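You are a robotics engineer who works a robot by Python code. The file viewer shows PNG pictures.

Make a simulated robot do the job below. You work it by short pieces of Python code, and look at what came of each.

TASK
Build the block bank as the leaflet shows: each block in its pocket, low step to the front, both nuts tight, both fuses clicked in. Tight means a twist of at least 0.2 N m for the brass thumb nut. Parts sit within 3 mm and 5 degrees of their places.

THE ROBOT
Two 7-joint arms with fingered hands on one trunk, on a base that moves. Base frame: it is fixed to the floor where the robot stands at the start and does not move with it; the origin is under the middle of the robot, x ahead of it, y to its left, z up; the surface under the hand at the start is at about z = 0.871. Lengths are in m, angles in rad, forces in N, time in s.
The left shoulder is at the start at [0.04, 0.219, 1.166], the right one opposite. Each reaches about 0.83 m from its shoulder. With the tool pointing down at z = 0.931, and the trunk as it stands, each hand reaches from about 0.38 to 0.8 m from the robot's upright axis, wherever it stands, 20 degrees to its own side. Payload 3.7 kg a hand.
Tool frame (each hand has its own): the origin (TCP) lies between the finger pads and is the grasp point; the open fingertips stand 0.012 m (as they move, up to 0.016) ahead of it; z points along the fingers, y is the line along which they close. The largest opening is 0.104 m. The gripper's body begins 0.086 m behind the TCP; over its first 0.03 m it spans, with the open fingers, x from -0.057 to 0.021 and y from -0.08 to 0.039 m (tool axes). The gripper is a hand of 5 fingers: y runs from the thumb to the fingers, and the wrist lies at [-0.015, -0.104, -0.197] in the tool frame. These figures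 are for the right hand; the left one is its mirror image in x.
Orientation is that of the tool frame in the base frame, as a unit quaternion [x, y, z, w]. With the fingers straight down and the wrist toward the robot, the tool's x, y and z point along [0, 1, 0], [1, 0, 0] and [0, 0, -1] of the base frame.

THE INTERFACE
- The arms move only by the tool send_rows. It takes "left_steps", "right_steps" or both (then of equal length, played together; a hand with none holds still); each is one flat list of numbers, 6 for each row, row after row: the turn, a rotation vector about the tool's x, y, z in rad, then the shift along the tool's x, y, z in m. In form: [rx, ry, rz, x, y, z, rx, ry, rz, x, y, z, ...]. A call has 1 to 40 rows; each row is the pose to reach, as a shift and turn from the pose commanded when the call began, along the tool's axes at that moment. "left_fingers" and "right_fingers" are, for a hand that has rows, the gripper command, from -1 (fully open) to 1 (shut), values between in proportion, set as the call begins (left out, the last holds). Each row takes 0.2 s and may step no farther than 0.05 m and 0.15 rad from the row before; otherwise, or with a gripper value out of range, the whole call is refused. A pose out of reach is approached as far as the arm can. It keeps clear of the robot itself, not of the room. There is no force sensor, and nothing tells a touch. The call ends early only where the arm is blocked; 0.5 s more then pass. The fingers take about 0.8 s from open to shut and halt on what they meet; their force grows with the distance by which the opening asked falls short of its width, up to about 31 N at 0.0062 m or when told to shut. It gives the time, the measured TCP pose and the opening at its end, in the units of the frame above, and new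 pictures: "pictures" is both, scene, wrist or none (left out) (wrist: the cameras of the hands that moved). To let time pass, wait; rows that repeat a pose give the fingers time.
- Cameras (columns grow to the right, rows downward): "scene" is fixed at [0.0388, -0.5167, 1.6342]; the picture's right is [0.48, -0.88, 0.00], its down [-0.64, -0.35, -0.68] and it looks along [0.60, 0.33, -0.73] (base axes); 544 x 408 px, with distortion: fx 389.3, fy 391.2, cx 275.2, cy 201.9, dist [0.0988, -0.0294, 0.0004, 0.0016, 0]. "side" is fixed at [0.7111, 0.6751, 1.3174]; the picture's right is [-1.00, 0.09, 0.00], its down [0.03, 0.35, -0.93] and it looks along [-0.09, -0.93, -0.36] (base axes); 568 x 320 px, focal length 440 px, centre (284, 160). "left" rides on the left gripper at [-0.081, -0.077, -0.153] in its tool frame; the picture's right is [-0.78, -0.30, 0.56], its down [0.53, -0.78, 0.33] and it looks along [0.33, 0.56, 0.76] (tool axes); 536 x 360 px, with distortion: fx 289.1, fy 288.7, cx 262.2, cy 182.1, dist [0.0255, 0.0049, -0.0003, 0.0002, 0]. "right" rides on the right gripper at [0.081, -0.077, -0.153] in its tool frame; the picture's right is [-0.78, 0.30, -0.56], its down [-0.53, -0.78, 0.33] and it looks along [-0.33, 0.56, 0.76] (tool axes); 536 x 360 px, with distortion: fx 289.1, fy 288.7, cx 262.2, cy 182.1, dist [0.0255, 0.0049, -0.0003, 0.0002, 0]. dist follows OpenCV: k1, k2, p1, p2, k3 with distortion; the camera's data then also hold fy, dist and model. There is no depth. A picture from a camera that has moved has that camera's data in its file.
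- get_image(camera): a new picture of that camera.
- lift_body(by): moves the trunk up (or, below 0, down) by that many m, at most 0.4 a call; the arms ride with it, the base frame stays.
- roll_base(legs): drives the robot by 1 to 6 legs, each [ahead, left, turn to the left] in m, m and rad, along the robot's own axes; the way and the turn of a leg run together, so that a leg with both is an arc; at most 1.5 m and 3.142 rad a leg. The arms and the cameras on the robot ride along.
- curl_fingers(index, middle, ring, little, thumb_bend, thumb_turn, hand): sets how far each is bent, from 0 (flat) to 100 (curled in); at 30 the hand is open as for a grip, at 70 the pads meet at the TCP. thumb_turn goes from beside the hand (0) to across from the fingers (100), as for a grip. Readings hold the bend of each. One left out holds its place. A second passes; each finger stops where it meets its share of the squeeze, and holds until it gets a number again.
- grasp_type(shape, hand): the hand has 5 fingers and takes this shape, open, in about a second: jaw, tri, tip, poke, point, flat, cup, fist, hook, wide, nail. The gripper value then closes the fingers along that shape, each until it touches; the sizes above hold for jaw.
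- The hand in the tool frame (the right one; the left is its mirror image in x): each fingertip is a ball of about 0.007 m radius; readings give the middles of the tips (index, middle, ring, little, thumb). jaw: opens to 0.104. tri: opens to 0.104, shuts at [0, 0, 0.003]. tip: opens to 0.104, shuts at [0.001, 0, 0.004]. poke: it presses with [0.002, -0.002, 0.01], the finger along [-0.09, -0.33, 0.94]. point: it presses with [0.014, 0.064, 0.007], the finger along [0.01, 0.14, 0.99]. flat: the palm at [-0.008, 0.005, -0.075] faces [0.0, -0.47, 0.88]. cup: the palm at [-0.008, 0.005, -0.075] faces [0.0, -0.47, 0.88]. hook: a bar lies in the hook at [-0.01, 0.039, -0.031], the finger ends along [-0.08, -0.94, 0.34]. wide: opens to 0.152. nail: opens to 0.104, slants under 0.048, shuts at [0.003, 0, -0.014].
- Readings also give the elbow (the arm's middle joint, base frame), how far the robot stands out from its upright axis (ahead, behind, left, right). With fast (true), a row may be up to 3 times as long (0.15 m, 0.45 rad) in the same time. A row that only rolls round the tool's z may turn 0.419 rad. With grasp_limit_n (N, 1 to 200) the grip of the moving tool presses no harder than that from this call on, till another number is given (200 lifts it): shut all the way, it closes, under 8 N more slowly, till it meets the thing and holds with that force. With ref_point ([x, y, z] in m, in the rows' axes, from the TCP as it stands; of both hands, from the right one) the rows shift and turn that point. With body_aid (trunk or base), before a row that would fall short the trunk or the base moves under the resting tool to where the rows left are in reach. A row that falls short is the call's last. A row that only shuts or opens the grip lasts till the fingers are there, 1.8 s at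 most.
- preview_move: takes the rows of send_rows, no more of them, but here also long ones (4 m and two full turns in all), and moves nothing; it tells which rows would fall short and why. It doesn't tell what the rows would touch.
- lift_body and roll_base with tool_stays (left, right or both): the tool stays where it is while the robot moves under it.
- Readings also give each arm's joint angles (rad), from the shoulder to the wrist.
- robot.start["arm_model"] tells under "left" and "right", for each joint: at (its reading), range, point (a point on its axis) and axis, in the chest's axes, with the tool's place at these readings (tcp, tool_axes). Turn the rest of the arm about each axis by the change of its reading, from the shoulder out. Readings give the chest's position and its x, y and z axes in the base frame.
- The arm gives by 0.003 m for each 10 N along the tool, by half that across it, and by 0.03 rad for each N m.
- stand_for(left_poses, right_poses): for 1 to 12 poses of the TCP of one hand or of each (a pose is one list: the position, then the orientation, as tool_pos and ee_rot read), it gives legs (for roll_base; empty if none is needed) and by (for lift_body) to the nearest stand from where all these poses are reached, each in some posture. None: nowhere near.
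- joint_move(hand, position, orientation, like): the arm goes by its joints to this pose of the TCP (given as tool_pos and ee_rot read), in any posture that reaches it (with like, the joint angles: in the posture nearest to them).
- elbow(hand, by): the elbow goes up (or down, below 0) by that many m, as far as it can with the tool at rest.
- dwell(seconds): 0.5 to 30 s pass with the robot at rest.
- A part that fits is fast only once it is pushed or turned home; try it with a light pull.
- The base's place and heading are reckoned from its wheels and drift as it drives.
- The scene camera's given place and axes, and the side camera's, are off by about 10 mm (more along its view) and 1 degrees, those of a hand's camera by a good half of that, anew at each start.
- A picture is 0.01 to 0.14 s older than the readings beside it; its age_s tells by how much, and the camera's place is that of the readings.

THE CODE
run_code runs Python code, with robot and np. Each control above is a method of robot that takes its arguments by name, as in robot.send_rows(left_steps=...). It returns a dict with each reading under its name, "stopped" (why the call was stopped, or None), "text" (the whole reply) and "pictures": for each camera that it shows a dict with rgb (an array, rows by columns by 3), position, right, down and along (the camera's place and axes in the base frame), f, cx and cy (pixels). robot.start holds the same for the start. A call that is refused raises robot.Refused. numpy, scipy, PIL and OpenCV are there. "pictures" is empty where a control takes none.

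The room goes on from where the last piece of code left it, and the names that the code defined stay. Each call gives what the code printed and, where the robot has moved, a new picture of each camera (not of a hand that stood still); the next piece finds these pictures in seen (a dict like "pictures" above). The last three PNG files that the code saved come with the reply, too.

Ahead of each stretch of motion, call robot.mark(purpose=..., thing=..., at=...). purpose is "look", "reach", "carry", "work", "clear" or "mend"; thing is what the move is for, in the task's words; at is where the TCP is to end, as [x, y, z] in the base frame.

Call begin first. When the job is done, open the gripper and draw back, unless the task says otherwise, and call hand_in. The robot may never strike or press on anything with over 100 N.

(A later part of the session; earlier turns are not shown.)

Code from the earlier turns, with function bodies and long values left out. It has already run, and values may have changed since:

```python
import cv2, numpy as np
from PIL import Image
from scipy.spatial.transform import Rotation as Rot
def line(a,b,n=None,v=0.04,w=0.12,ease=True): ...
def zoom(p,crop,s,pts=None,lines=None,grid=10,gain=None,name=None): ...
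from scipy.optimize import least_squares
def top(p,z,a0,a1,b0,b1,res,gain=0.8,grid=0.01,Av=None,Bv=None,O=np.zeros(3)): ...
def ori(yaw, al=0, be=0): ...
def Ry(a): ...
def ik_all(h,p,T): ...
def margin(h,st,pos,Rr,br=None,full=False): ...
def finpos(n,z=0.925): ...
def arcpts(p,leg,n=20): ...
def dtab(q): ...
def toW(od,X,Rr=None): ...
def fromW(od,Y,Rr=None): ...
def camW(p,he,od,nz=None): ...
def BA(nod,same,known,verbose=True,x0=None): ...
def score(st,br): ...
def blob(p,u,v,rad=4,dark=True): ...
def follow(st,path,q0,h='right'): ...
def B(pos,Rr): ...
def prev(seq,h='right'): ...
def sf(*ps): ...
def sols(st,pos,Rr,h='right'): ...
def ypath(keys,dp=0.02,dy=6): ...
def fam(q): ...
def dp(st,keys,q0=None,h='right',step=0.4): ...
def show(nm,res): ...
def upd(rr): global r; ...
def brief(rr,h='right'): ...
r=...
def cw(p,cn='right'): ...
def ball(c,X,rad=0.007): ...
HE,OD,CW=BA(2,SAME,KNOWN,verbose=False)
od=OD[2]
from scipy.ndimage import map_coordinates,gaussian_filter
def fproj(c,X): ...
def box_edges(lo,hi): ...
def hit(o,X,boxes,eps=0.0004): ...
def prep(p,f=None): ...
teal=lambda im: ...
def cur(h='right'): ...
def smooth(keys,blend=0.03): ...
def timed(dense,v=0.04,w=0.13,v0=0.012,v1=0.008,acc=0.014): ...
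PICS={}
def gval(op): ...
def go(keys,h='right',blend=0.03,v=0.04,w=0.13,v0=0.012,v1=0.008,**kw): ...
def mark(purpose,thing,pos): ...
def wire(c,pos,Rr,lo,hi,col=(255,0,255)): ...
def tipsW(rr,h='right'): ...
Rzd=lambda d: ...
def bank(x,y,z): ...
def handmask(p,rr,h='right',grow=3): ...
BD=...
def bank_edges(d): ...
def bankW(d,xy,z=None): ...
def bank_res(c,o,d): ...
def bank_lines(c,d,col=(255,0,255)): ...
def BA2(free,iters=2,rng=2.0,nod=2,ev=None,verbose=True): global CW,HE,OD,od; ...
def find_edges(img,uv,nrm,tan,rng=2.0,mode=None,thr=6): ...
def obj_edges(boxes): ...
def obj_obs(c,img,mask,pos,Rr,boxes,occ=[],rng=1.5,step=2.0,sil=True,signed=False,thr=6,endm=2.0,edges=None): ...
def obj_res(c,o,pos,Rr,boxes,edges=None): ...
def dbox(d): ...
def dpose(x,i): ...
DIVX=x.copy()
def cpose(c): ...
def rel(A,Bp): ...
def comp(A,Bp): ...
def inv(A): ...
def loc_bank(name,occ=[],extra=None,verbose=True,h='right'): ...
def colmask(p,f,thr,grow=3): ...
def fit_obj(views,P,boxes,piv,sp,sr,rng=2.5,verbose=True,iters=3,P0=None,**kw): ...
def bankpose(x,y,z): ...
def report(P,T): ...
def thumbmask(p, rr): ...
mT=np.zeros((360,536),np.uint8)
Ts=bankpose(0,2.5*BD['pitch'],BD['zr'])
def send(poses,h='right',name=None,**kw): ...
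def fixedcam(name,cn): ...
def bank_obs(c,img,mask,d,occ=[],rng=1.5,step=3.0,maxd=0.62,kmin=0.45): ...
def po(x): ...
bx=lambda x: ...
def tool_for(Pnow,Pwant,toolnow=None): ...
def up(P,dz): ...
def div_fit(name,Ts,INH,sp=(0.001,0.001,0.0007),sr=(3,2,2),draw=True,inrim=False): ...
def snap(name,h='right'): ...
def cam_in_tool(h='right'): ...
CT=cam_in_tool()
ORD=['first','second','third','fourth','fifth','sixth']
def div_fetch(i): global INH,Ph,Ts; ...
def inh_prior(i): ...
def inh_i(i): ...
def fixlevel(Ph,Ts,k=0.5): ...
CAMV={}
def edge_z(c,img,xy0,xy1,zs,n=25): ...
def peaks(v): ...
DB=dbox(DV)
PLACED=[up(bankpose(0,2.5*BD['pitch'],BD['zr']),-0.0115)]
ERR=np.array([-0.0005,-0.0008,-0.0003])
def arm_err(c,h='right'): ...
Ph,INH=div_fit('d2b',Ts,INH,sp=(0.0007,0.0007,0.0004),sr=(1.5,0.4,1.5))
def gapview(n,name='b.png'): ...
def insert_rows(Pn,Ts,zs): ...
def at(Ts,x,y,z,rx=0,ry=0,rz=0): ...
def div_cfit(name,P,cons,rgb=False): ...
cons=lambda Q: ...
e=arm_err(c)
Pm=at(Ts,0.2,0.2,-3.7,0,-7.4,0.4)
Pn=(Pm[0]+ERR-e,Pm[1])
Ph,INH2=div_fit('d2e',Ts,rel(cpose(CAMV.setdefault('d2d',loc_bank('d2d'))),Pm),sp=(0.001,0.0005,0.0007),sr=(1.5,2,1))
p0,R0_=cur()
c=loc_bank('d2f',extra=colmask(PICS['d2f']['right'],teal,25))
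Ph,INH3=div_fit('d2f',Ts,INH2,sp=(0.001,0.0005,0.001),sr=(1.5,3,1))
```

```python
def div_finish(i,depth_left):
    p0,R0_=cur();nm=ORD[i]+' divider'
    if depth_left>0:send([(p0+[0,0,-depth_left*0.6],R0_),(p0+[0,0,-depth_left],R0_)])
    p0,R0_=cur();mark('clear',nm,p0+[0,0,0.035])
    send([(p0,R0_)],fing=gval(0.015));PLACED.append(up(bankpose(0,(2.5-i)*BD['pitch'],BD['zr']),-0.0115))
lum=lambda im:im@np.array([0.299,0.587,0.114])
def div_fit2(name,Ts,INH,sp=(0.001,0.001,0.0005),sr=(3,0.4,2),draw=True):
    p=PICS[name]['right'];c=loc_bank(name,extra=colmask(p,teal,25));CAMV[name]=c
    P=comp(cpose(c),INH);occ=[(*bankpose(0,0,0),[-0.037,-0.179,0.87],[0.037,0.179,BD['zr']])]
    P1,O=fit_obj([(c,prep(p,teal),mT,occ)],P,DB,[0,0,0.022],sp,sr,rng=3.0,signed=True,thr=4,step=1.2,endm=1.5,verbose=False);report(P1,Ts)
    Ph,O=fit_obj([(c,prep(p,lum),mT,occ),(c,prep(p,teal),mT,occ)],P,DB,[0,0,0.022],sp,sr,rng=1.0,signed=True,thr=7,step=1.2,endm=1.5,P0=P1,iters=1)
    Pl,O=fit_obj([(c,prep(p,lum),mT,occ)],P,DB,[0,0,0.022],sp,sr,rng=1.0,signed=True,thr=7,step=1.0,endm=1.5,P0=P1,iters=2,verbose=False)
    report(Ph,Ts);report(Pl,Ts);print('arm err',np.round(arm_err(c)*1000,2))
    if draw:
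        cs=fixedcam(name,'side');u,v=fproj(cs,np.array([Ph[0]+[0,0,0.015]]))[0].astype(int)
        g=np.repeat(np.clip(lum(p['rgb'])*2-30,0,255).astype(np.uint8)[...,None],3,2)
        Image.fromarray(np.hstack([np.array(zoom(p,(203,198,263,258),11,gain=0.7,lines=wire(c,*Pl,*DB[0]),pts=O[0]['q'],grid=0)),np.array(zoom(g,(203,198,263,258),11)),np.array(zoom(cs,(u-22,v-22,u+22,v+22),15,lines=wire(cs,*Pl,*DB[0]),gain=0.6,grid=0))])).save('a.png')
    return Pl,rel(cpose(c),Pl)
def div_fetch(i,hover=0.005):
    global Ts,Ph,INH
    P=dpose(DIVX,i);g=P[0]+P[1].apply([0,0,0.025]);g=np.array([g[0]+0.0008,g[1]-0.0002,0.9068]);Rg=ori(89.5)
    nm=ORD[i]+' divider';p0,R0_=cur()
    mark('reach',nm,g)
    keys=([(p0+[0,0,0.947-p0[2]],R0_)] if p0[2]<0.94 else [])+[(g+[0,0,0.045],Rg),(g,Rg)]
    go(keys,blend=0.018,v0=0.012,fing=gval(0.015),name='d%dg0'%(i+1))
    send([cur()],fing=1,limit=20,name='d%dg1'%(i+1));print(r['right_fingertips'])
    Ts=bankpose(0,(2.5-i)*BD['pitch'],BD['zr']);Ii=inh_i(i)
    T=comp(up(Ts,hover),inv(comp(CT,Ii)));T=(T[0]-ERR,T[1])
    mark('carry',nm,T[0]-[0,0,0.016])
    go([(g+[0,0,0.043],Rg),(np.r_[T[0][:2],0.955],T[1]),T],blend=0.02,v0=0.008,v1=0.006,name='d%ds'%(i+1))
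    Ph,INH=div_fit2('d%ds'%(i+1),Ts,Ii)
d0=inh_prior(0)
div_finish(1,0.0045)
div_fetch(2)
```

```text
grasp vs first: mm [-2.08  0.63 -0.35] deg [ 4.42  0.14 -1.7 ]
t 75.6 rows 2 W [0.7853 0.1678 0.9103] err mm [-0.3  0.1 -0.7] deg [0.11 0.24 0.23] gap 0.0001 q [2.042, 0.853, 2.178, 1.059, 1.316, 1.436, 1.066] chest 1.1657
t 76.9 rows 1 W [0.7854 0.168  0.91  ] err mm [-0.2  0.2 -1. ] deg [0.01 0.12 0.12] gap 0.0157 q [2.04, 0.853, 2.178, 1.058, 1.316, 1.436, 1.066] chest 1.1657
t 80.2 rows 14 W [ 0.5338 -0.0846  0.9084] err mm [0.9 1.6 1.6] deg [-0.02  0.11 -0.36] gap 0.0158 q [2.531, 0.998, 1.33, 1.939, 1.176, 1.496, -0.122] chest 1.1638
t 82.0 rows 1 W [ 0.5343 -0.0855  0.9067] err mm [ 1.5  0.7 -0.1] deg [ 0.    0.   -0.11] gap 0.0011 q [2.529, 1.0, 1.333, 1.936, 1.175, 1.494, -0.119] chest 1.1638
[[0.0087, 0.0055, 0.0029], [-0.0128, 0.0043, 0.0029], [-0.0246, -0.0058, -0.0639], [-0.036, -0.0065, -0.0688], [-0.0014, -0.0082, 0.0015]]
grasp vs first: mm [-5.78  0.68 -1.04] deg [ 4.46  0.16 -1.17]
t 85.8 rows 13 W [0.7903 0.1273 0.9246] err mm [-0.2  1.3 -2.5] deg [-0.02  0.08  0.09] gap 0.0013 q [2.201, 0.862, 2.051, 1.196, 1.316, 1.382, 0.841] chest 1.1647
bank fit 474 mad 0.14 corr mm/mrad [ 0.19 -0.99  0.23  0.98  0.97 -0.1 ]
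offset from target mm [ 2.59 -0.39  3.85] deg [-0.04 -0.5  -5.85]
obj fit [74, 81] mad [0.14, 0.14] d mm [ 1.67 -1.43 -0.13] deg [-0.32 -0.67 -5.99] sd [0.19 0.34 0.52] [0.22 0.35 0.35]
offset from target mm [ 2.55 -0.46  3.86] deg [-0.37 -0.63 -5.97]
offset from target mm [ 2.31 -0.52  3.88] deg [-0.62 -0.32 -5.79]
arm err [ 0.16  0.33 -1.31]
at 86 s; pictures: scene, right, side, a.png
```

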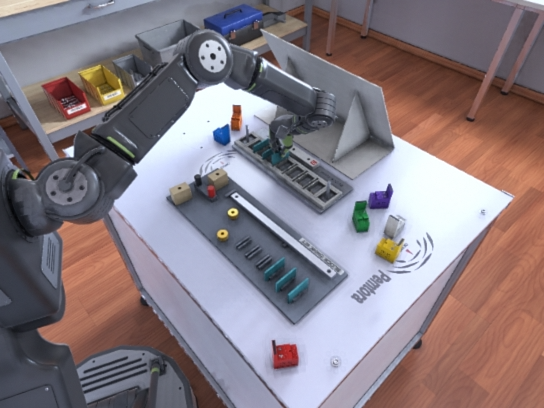

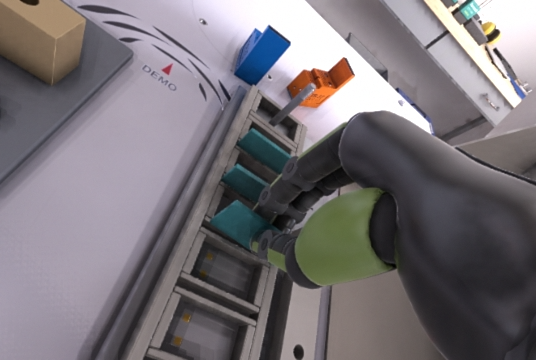

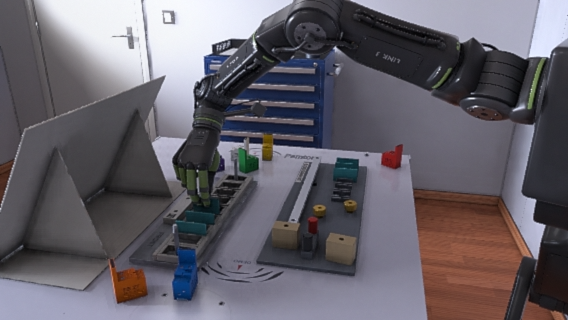

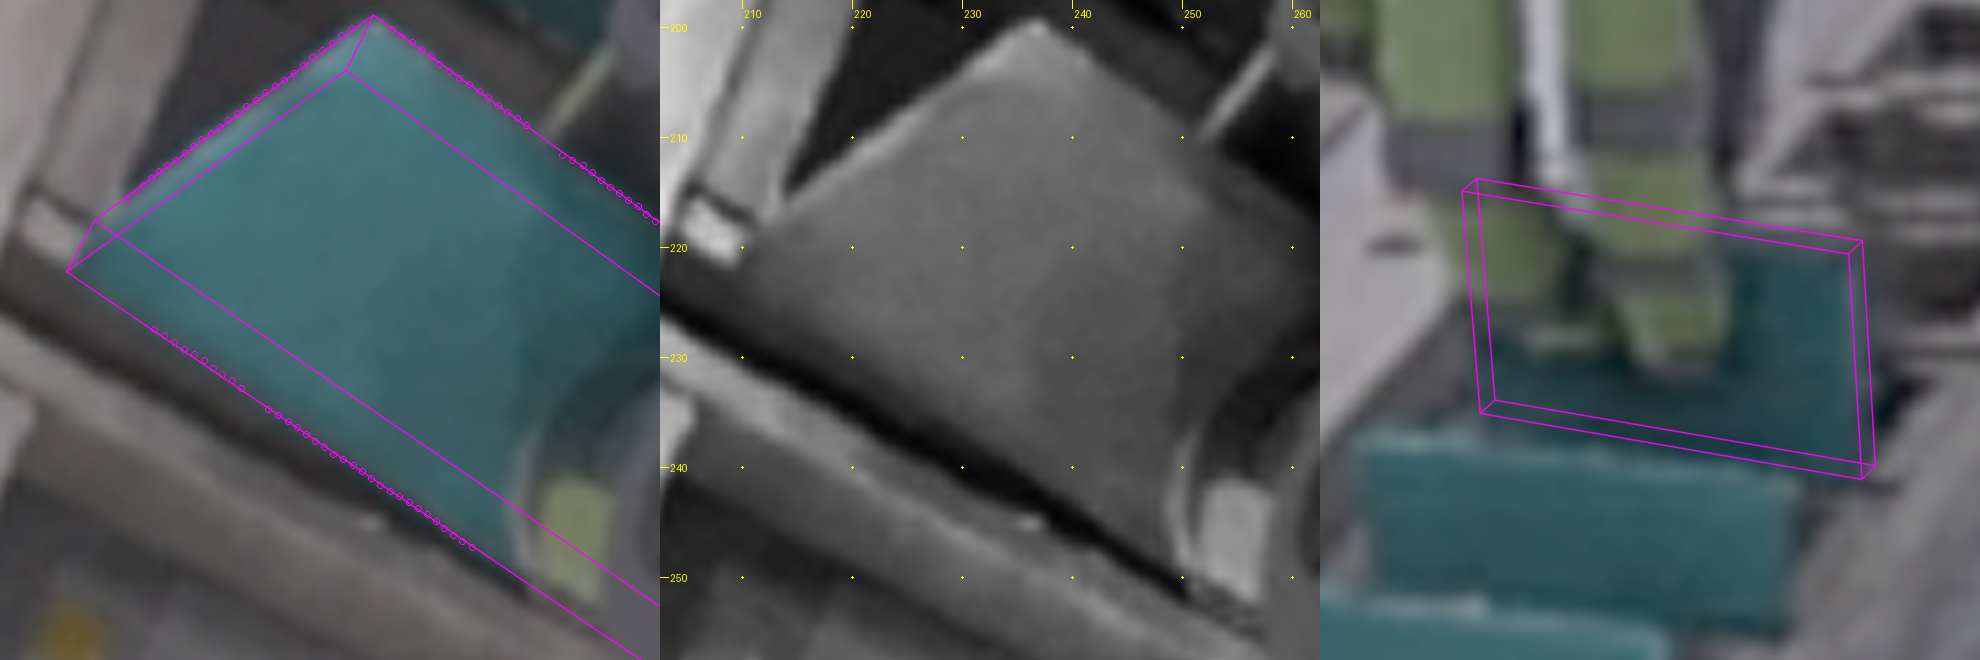

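```python
def div_align(name,prev,z,k=0.6,x=0.0):
    global Ph,INH
    e=arm_err(CAMV[prev]);Pn=(Ph[0]+k*(ERR-e),Ph[1])
    go([tool_for(Pn,at(Ts,x,0,z))],v=0.006,w=0.06,name=name);print(r['right_fingertips'])
    Ph,INH=div_fit2(name,Ts,INH,sp=(0.0007,0.0007,0.0003),sr=(1.5,0.3,1.5))
print(r['right_fingertips'])
div_align('d3a','d3s',3.0)
```

```text
[[0.0065, 0.0061, 0.0032], [-0.0116, 0.0044, 0.0028], [-0.0249, -0.0047, -0.0654], [-0.0362, -0.007, -0.0711], [-0.0014, -0.0082, 0.0015]]
t 86.6 rows 2 W [0.7882 0.1278 0.9243] err mm [-0.4  0.7 -1.3] deg [-0.   -0.01 -0.12] gap 0.0017 q [2.176, 0.892, 2.077, 1.126, 1.271, 1.443, 0.812] chest 1.1647
[[0.0065, 0.0061, 0.0032], [-0.0134, 0.0047, 0.003], [-0.0249, -0.0047, -0.0654], [-0.0362, -0.007, -0.0711], [-0.0023, -0.0079, 0.0023]]
bank fit 482 mad 0.16 corr mm/mrad [ 0.52 -0.48  1.49 -0.12  0.07  0.09]
offset from target mm [2.53 0.52 3.4 ] deg [ 0.59 -1.64 -1.35]
obj fit [78, 85] mad [0.14, 0.13] d mm [1.44 0.08 0.  ] deg [ 0.18 -1.61 -1.14] sd [0.1  0.21 0.29] [0.17 0.38 0.36]
offset from target mm [2.51 0.43 3.41] deg [ 0.22 -1.77 -1.38]
offset from target mm [2.12 0.36 3.41] deg [-0.11 -1.05 -0.82]
arm err [ 0.18 -0.1  -0.31]
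at 87 s; pictures: scene, right, side, a.png
```

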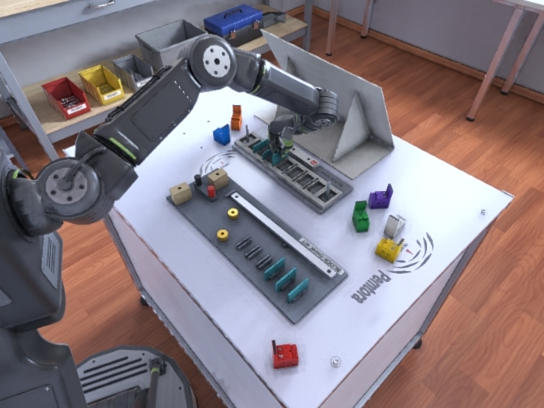

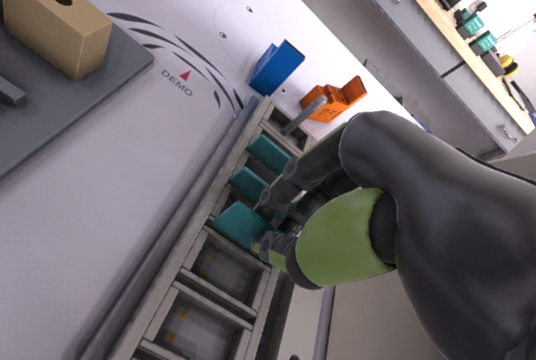

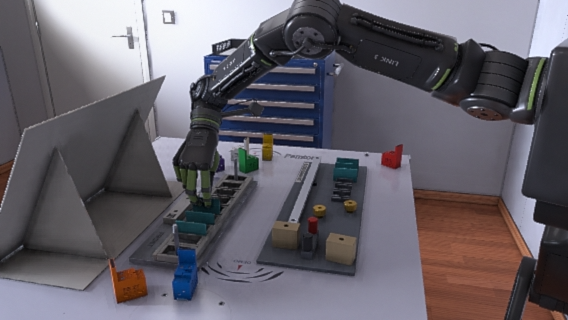

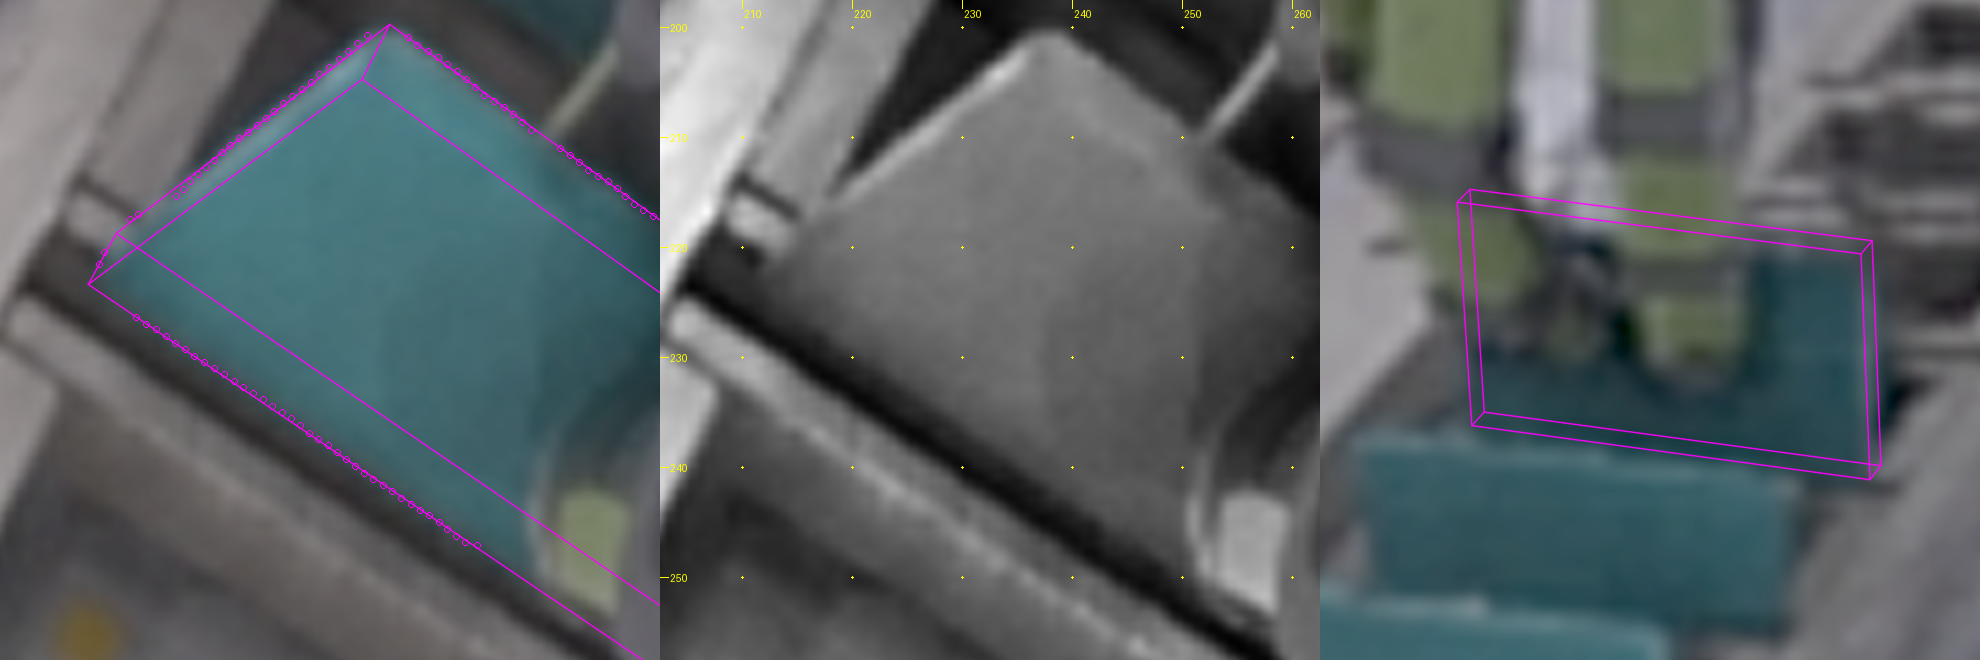

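```python
def div_align(name,prev,z,k=0.6,x=0.0,n=None,**kw):
    global Ph,INH
    e=arm_err(CAMV[prev]);Pn=(Ph[0]+k*(ERR-e),Ph[1]);T=tool_for(Pn,at(Ts,x,0,z))
    if n:send(line(cur(),T,n),name=name,**kw)
    else:go([T],v=0.006,w=0.06,name=name,**kw)
    print(r['right_fingertips'])
    Ph,INH=div_fit2(name,Ts,INH,sp=(0.0007,0.0007,0.0003),sr=(1.5,0.3,1.5))
ERR=np.array([-0.0001,-0.0003,-0.0003])
div_align('d3b','d3a',2.8,n=3,limit=10)
```

```text
t 87.7 rows 3 W [0.7864 0.1259 0.9253] err mm [-0.8 -0.9  0.3] deg [-0.03  0.32 -0.2 ] gap 0.001 q [2.164, 0.906, 2.086, 1.094, 1.255, 1.47, 0.831] chest 1.1647
[[0.0091, 0.0046, 0.0024], [-0.0083, 0.0049, 0.0046], [-0.0249, -0.0047, -0.0654], [-0.0362, -0.007, -0.0711], [-0.0004, -0.0086, 0.0026]]
bank fit 580 mad 0.36 corr mm/mrad [  0.29   0.55  -1.6    3.53   0.1  -11.39]
offset from target mm [ 0.08 -0.19  2.05] deg [1.84 0.05 8.93]
obj fit [76, 79] mad [0.14, 0.09] d mm [-1.15 -0.52 -0.07] deg [1.64 0.18 9.27] sd [0.1  0.21 0.3 ] [0.16 0.26 0.28]
offset from target mm [ 0.07 -0.29  2.05] deg [1.81 0.17 8.67]
offset from target mm [ 0.13 -0.35  2.05] deg [1.68 0.14 8.47]
arm err [ 1.34 -0.73 -1.  ]
at 88 s; pictures: scene, side, a.png
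```

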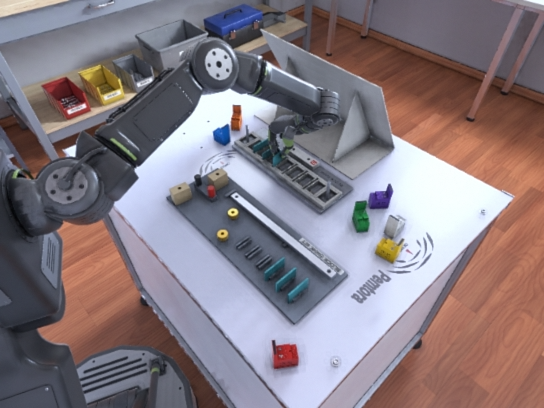

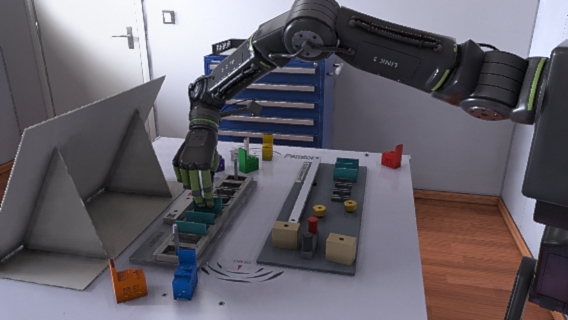

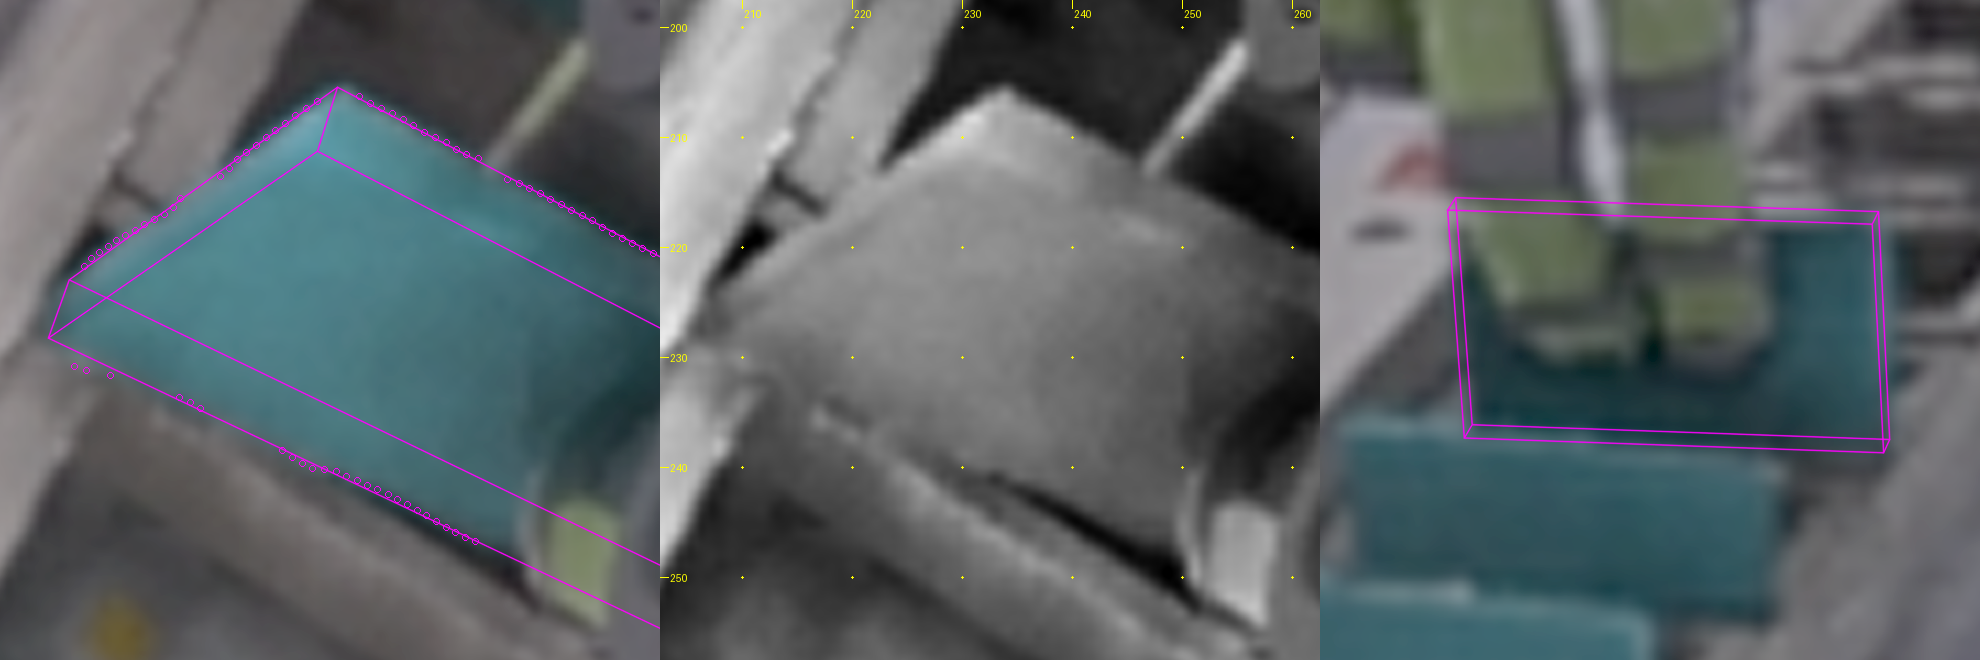

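```python
o=snap('d3c');p=PICS['d3c']['right']
c=loc_bank('d3c',extra=colmask(p,teal,25));print(np.abs(p['rgb'].astype(int)-PICS['d3b']['right']['rgb']).mean())
zoom(p,(120,70,340,360),4.5,name='a.png',lines=bank_lines(cw(p),BD)+bank_lines(c,BD,(255,255,0)),gain=0.8)
a=PICS['d3c']['side']['rgb'].astype(int);b=PICS['d1s']['side']['rgb'].astype(int)
zoom(np.clip(np.abs(a-b)*4,0,255).astype(np.uint8),(100,150,300,310),5,name='b.png')
```

```text
bank fit 576 mad 0.36 corr mm/mrad [  0.31   0.52  -1.6    3.65   0.18 -11.32]
5.860931453841902
at 88 s; pictures: a.png, b.png
```

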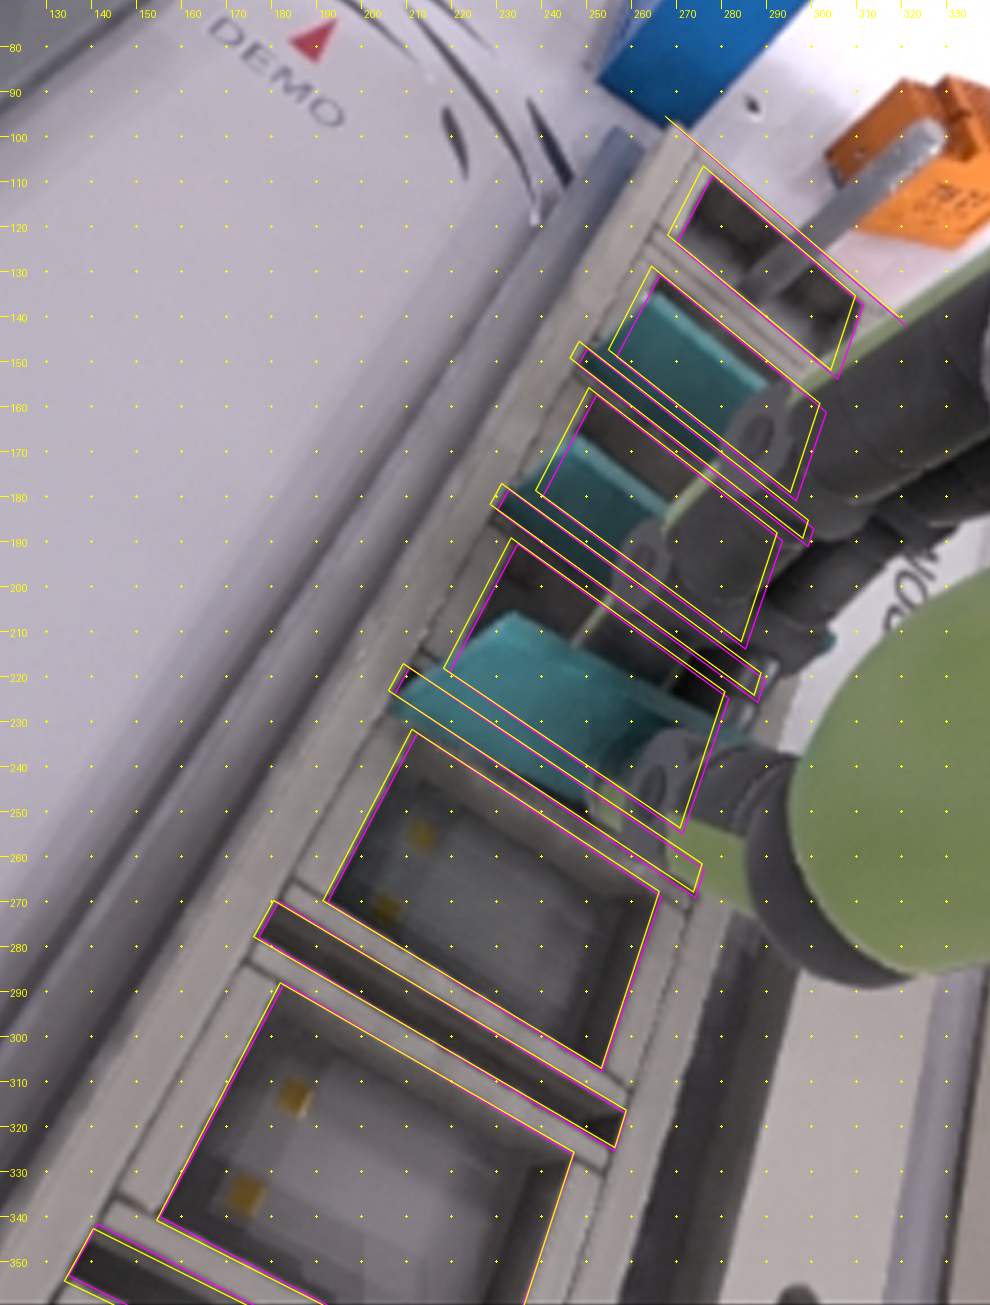

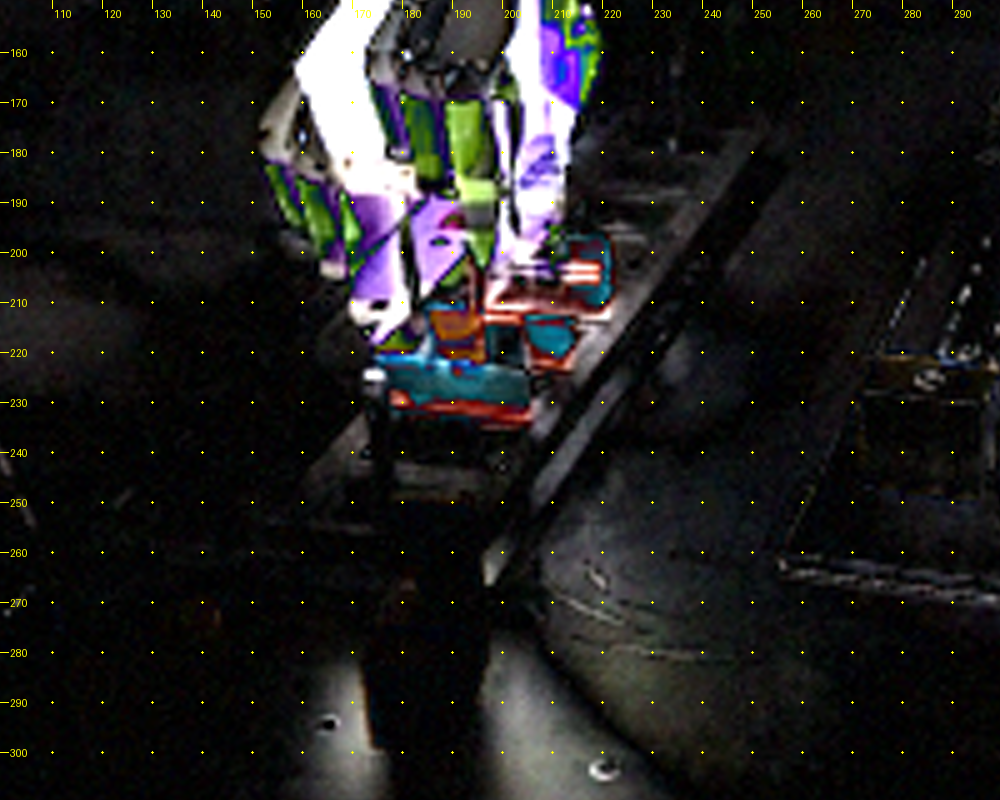

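```python
div_align('d3d','d3b',2.8,k=0.8,n=3)
```

```text
t 88.8 rows 3 W [0.7879 0.1271 0.9252] err mm [-0.3 -0.3  0.1] deg [ 0.03  0.07 -0.29] gap 0.0001 q [2.199, 0.846, 2.042, 1.215, 1.326, 1.372, 0.876] chest 1.1647
[[0.0085, 0.0055, 0.0041], [-0.0086, 0.0058, 0.0038], [-0.0249, -0.0047, -0.0654], [-0.0362, -0.007, -0.0711], [-0.0018, -0.0081, 0.0029]]
bank fit 363 mad 0.21 corr mm/mrad [-0.52  1.38  0.19 -7.06 -2.88 -0.33]
offset from target mm [-0.15  2.09  3.19] deg [-0.84  0.06 -1.22]
obj fit [83, 81] mad [0.08, 0.13] d mm [0.   0.13 0.04] deg [-0.53  0.4  -1.61] sd [0.12 0.18 0.29] [0.15 0.32 0.29]
offset from target mm [-0.32  2.02  3.2 ] deg [-1.02  0.27 -1.13]
offset from target mm [-0.43  1.96  3.2 ] deg [-1.13  0.34 -1.16]
arm err [-0.07  1.92 -0.07]
at 89 s; pictures: scene, right, side, a.png
```

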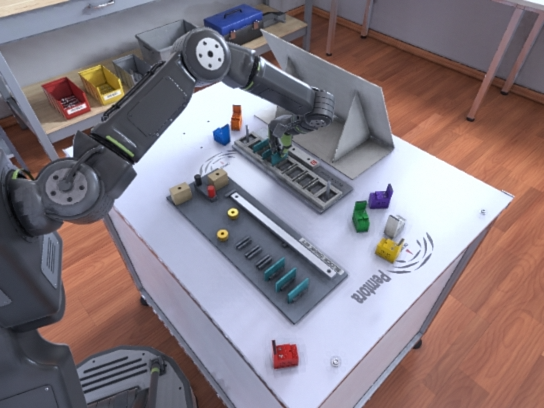

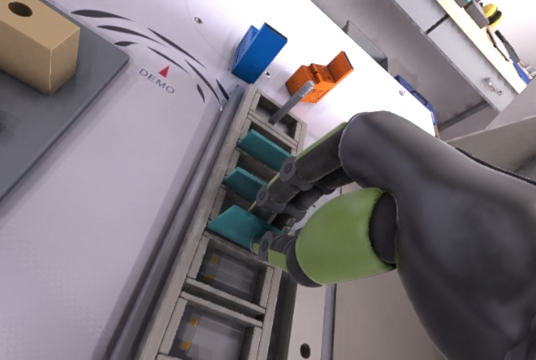

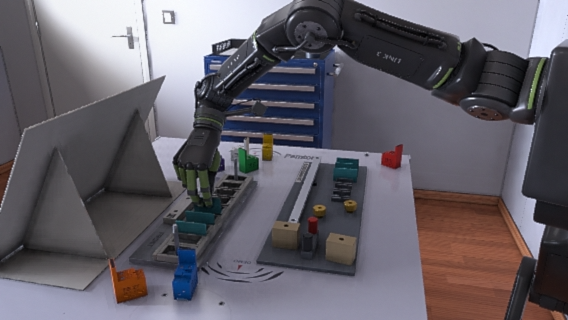

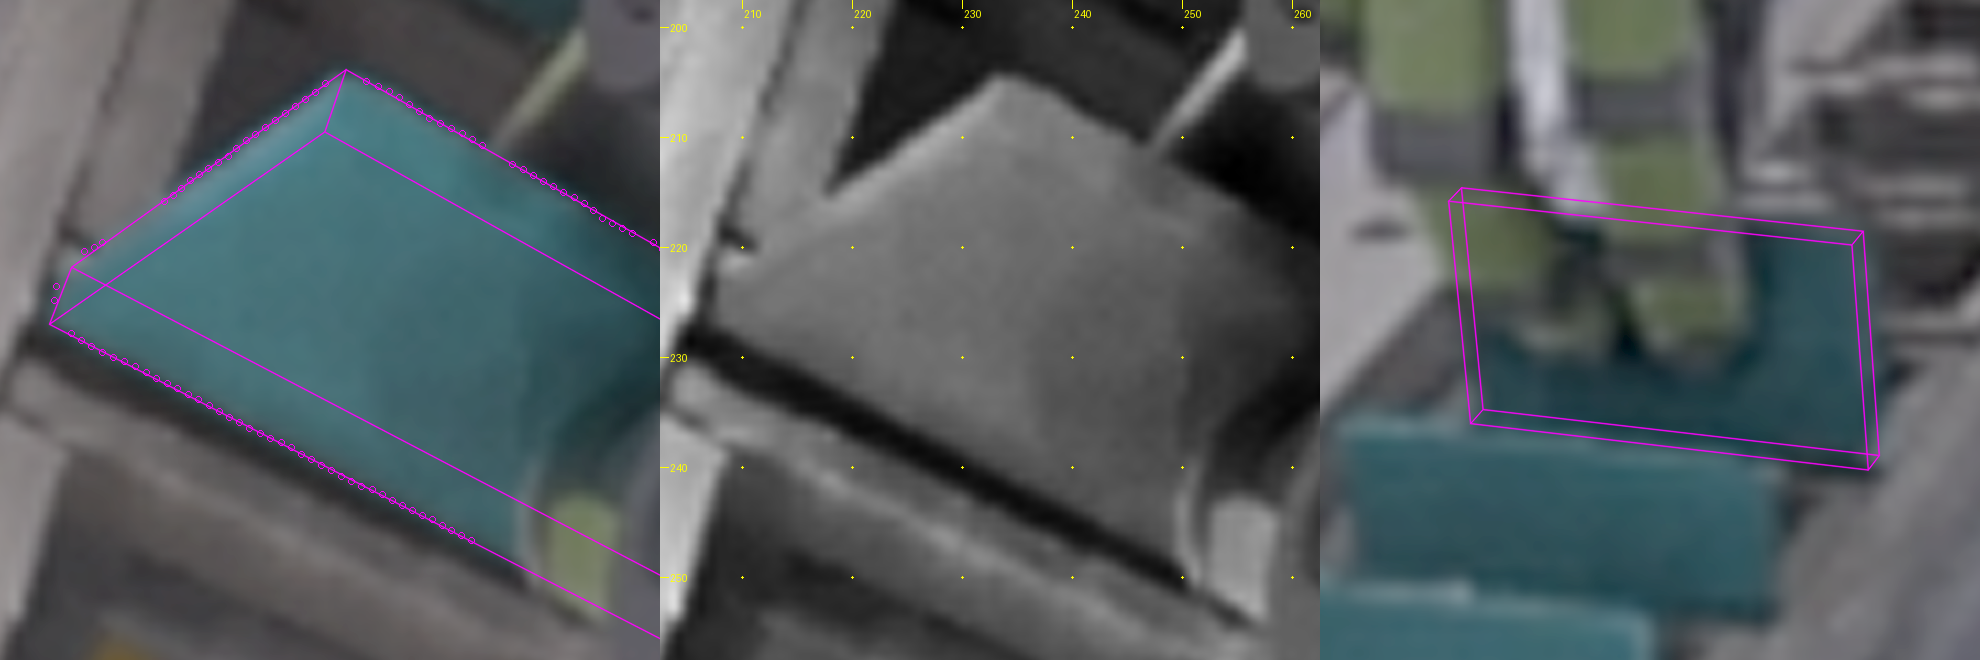

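```python
def bank_dbg(name,c,fn):
    p=PICS[name]['right'];m=handmask(p,PICS[name]['r'])|colmask(p,teal,25)
    o=bank_obs(c,prep(p,lambda im:im.mean(2)),m,BD,rng=1.5,maxd=0.35);e=bank_res(c,o,BD)
    im=p['rgb'].copy();im[m>0]//=2
    zoom(im,(120,90,330,360),4,lines=[(q,q-n*ee*8,(255,0,0)) for q,n,ee in zip(o['q'],o['n'],e)],name=fn,gain=0.8,grid=0);print(name,p['age_s'],len(e),np.median(np.abs(e)))
bank_dbg('d3d',CAMV['d3d'],'a.png');bank_dbg('d3d',cw(PICS['d3d']['right']),'b.png');bank_dbg('d3a',CAMV['d3a'],'c.png')
o=snap('d3e');c=loc_bank('d3e',extra=colmask(PICS['d3e']['right'],teal,25));print(arm_err(c),o.get('t'),o.keys())
```

```text
d3d 0.12 364 0.20993910990474712
d3d 0.12 369 0.2375326510203026
d3a 0.116 483 0.16585075179029998
bank fit 373 mad 0.20 corr mm/mrad [-0.47  1.33  0.22 -6.92 -2.61 -0.26]
[-0.0001  0.0019 -0.0001] None dict_keys(['stopped', 'text', 'taken', 'pictures'])
at 89 s; pictures: a.png, b.png, c.png
```

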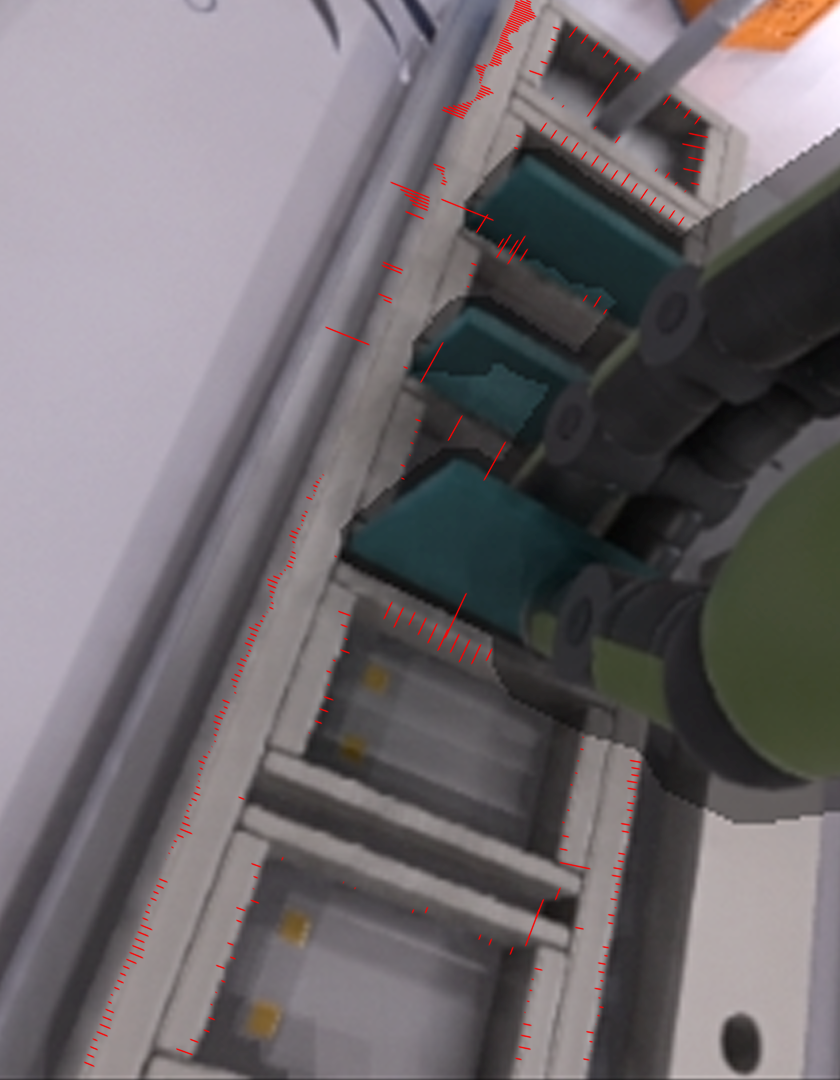

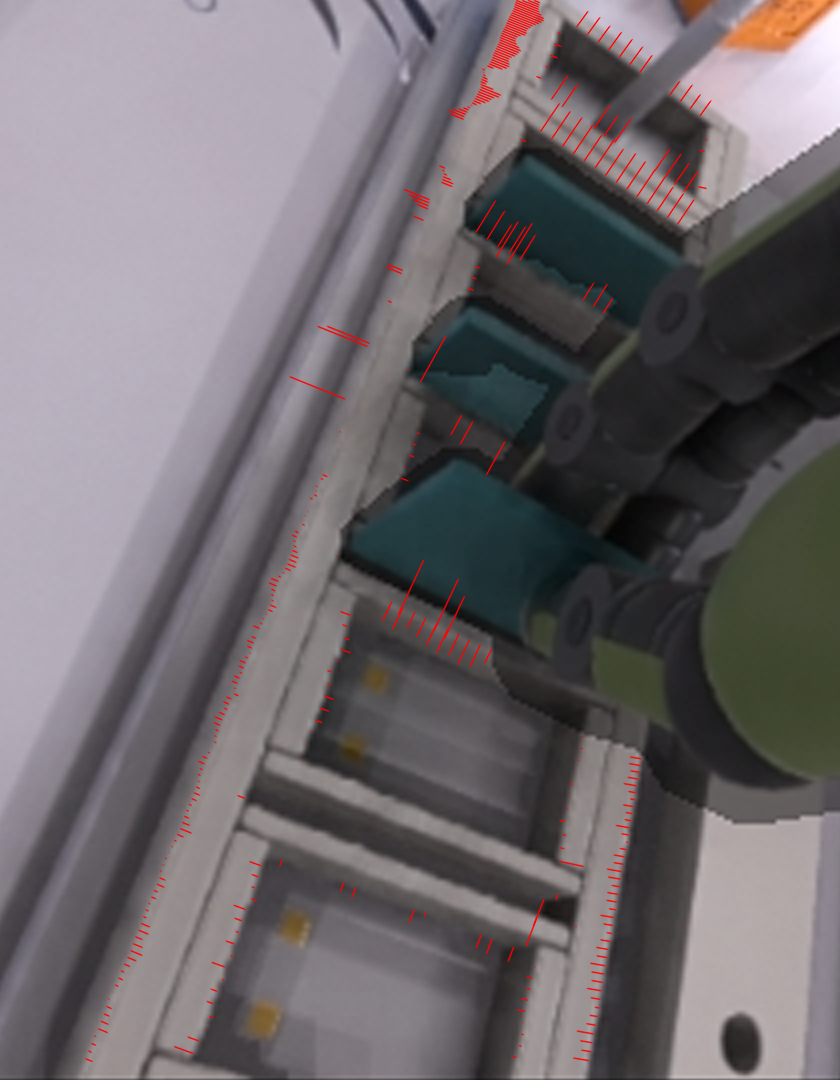

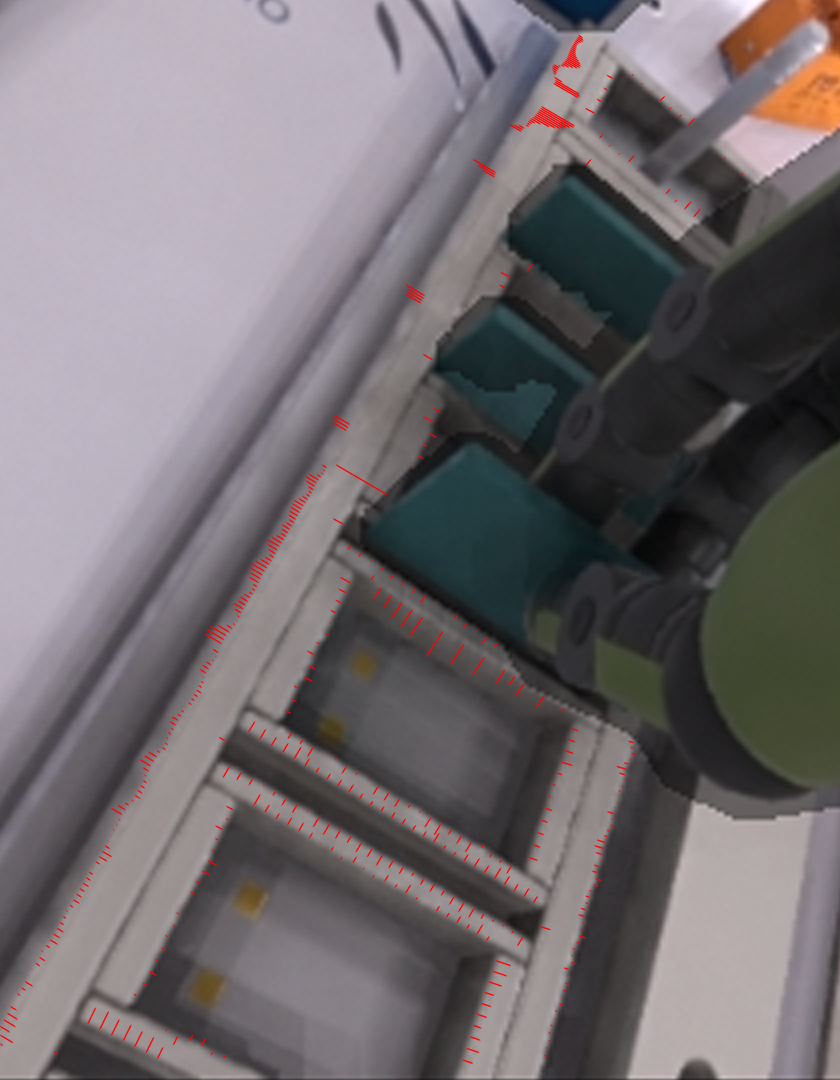

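```python
def bank_edges(d):
    E=[]
    def rect(y,hx,hy,sg=1):
        for s in(-1,1):
            E.append(((-hx,y+s*hy),(hx,y+s*hy),(0,s*sg)));E.append(((s*hx,y-hy),(s*hx,y+hy),(s*sg,0)))
    for i in range(-4,5):rect(i*d['pitch'],d['pl'],d['pw'])
    for i in range(-3,3):rect((i+0.5)*d['pitch'],d['sl'],d['sw'])
    for i in range(-4,5):
        for s in(-1,1):E.append(((s*d['ro'],i*0.04-0.012),(s*d['ro'],i*0.04+0.012),(-s,0)))
    return np.array(E,float)
def coarse(c,img,m,occ,maxd,R_=6):
    E=bank_edges(BD);t=np.linspace(0.12,0.88,9);xy=(E[:,None,0]+(E[:,None,1]-E[:,None,0])*t[None,:,None]).reshape(-1,2);br=np.repeat(E[:,2],len(t),0)
    X=bankW(BD,xy);ok=((X-c['position'])@c['along']>0.05)&(np.linalg.norm(X-c['position'],axis=1)<maxd)&~hit(c['position'],X,occ)
    uv=fproj(c,X);ok&=(uv[:,0]>10)&(uv[:,0]<525)&(uv[:,1]>10)&(uv[:,1]<350);ok[ok]=m[uv[ok,1].astype(int),uv[ok,0].astype(int)]==0
    xy,br=xy[ok],br[ok];best=(-1e9,)
    if ok.sum()<10:return np.zeros(3)
    for da in np.arange(-R_,R_+0.1,1)*0.0005:
        for db in np.arange(-R_,R_+0.1,1)*0.0005:
          for dz in(-0.0015,0,0.0015):
            o=np.array([da,db,dz]);a=fproj(c,bankW(BD,xy+br*0.0009)-o);b=fproj(c,bankW(BD,xy-br*0.0009)-o)
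            s=np.clip(map_coordinates(img[...,0],a.T[::-1],order=1,mode='nearest')-map_coordinates(img[...,0],b.T[::-1],order=1,mode='nearest'),-30,45).mean()-0.3*np.sum((o/0.002)**2)
            if s>best[0]:best=(s,o)
    return best[1]
def placed_occ(): return [(*Q,DB[0][0]-0.001,DB[0][1]+0.001) for Q in PLACED]+OCC
OCC=[(*bankpose(0,s*0.16,0),[-0.004,-0.004,0.88],[0.004,0.004,0.946]) for s in(-1,1)]
def loc_bank(name,occ=None,extra=None,verbose=True,h='right',maxd=0.33):
    p=PICS[name][h];m=handmask(p,PICS[name]['r'],h);occ=placed_occ() if occ is None else occ
    if extra is not None:m=m|extra
    img=prep(p,lum);x=np.zeros(6);x[:3]=coarse(cw(p,h),lum(p['rgb'])[...,None],m,occ,maxd)
    for it in range(4):
        o=bank_obs(camW(p,HE[h],od,x),img,m,BD,occ,rng=2.0 if it==0 else 1.3,maxd=maxd,step=2.5)
        f=lambda x:np.r_[bank_res(camW(p,HE[h],od,x),o,BD)/0.4,x[:3]/0.001,x[3:]/0.002]
        x=least_squares(f,x,loss='cauchy',f_scale=1.5,x_scale=0.001).x
    c=camW(p,HE[h],od,x)
    if verbose:print('bank fit',len(o['ids']),'mad %.2f'%np.median(np.abs(bank_res(c,o,BD))),'corr mm/mrad',np.round(x*1000,2))
    return c
for n in('d1s','d1a','d1b','d1d','d1e','d1f','d2s','d2a','d2b','d2c','d2d','d2e','d2f','d3s','d3a','d3b','d3d'):
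    p=PICS[n]['right'];c=loc_bank(n,occ=OCC+[(*Q,*DB[0]) for Q in PLACED[:int(n[1])-1]],extra=colmask(p,teal,25));CAMV[n]=c
    Tc=toW(od,*fromW(PICS[n]['od'],*PICS[n]['cmd']));Tv=comp(cpose(c),inv(CT));print('    ',n,np.round((Tv[0]-Tc[0])*1000,2),np.round(np.degrees((Tv[1]*Tc[1].inv()).as_rotvec()),2))
Ph,INH=div_fit2('d3d',Ts,INH,sp=(0.0007,0.0007,0.0003),sr=(1.5,0.3,1.5))
```

```text
bank fit 326 mad 0.15 corr mm/mrad [ 0.26  0.26  0.19  0.25 -0.98 -0.39]
     d1s [-0.85 -0.57 -0.92] [0.02 0.12 0.1 ]
bank fit 301 mad 0.14 corr mm/mrad [ 0.06  0.06  0.94 -1.65 -0.85  2.01]
     d1a [ 0.06 -1.66  0.31] [-0.28 -0.14  0.12]
bank fit 280 mad 0.16 corr mm/mrad [ 0.21 -0.25  0.21 -0.49  0.47  0.19]
     d1b [-0.83 -1.02 -0.18] [ 0.03  0.08 -0.13]
bank fit 287 mad 0.15 corr mm/mrad [ 0.32 -1.64 -0.31 -1.08  0.97  0.94]
     d1d [-0.24 -0.42  0.57] [ 0.03  0.03 -0.07]
bank fit 292 mad 0.16 corr mm/mrad [-0.24 -0.99  0.36 -0.25  1.53  0.98]
     d1e [-0.11 -0.83  1.66] [ 0.13 -0.02 -0.12]
bank fit 276 mad 0.15 corr mm/mrad [-0.49 -0.25 -0.51 -0.53  0.97  0.95]
     d1f [-1.32 -1.17 -1.01] [ 0.02  0.08 -0.12]
bank fit 301 mad 0.14 corr mm/mrad [-0.3   0.09  0.79  0.07  1.53  0.16]
     d2s [-0.75 -0.12 -0.56] [-0.07 -0.17 -0.19]
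bank fit 300 mad 0.14 corr mm/mrad [ 0.1  -0.    0.15 -1.02  1.12  0.55]
     d2a [-0.32 -1.21 -0.2 ] [ 0.13 -0.11 -0.17]
bank fit 295 mad 0.15 corr mm/mrad [-0.62 -1.55 -0.28 -0.2   1.44  1.27]
     d2b [-0.75 -0.64 -0.79] [ 0.08 -0.23  0.05]
bank fit 298 mad 0.15 corr mm/mrad [ 0.37 -1.54 -1.2   0.87  2.9  -0.67]
     d2c [-1.7  -0.26  1.26] [ 0.01  0.03 -0.05]
bank fit 293 mad 0.15 corr mm/mrad [-0.16 -1.11 -0.08 -0.85  0.62 -0.07]
     d2d [-2.11 -0.37  2.36] [ 0.01 -0.27  0.32]
bank fit 280 mad 0.17 corr mm/mrad [-0.26 -1.71 -0.25  0.18  1.34  1.41]
     d2e [ 0.79  0.21 -0.42] [-0.    0.08  0.12]
bank fit 291 mad 0.15 corr mm/mrad [-1.09 -0.68  0.56  0.21  1.39  0.9 ]
     d2f [ 0.29 -0.29 -0.31] [0.09 0.02 0.12]
bank fit 363 mad 0.13 corr mm/mrad [ 0.42 -0.97  0.37  1.04  2.57 -0.72]
     d3s [ 0.21  0.31 -1.29] [-0.05  0.13 -0.02]
bank fit 348 mad 0.16 corr mm/mrad [ 0.63 -0.4   1.58 -0.29  1.08 -0.72]
     d3a [ 0.22 -0.1  -0.31] [-0.02 -0.07 -0.27]
bank fit 320 mad 0.15 corr mm/mrad [ 0.86  0.06 -0.59  0.71  1.84  0.3 ]
     d3b [ 0.52 -0.81 -0.39] [-0.   -0.02 -0.16]
bank fit 336 mad 0.16 corr mm/mrad [ 0.08 -2.41  0.75  0.83  1.6   1.08]
     d3d [-0.22 -0.62  0.77] [ 0.09 -0.02 -0.26]
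bank fit 327 mad 0.15 corr mm/mrad [ 0.01 -2.42  0.62  0.96  1.    1.11]
offset from target mm [-0.5  -0.24  3.97] deg [-0.39  0.58 -1.01]
obj fit [83, 81] mad [0.08, 0.14] d mm [0.07 0.01 0.01] deg [0.11 0.11 0.1 ] sd [0.12 0.18 0.29] [0.15 0.24 0.26]
offset from target mm [-0.62 -0.3   3.98] deg [-0.56  0.67 -0.97]
offset from target mm [-0.74 -0.37  3.99] deg [-0.67  0.75 -1.  ]
arm err [-0.21 -0.61  0.7 ]
at 89 s; pictures: a.png
```

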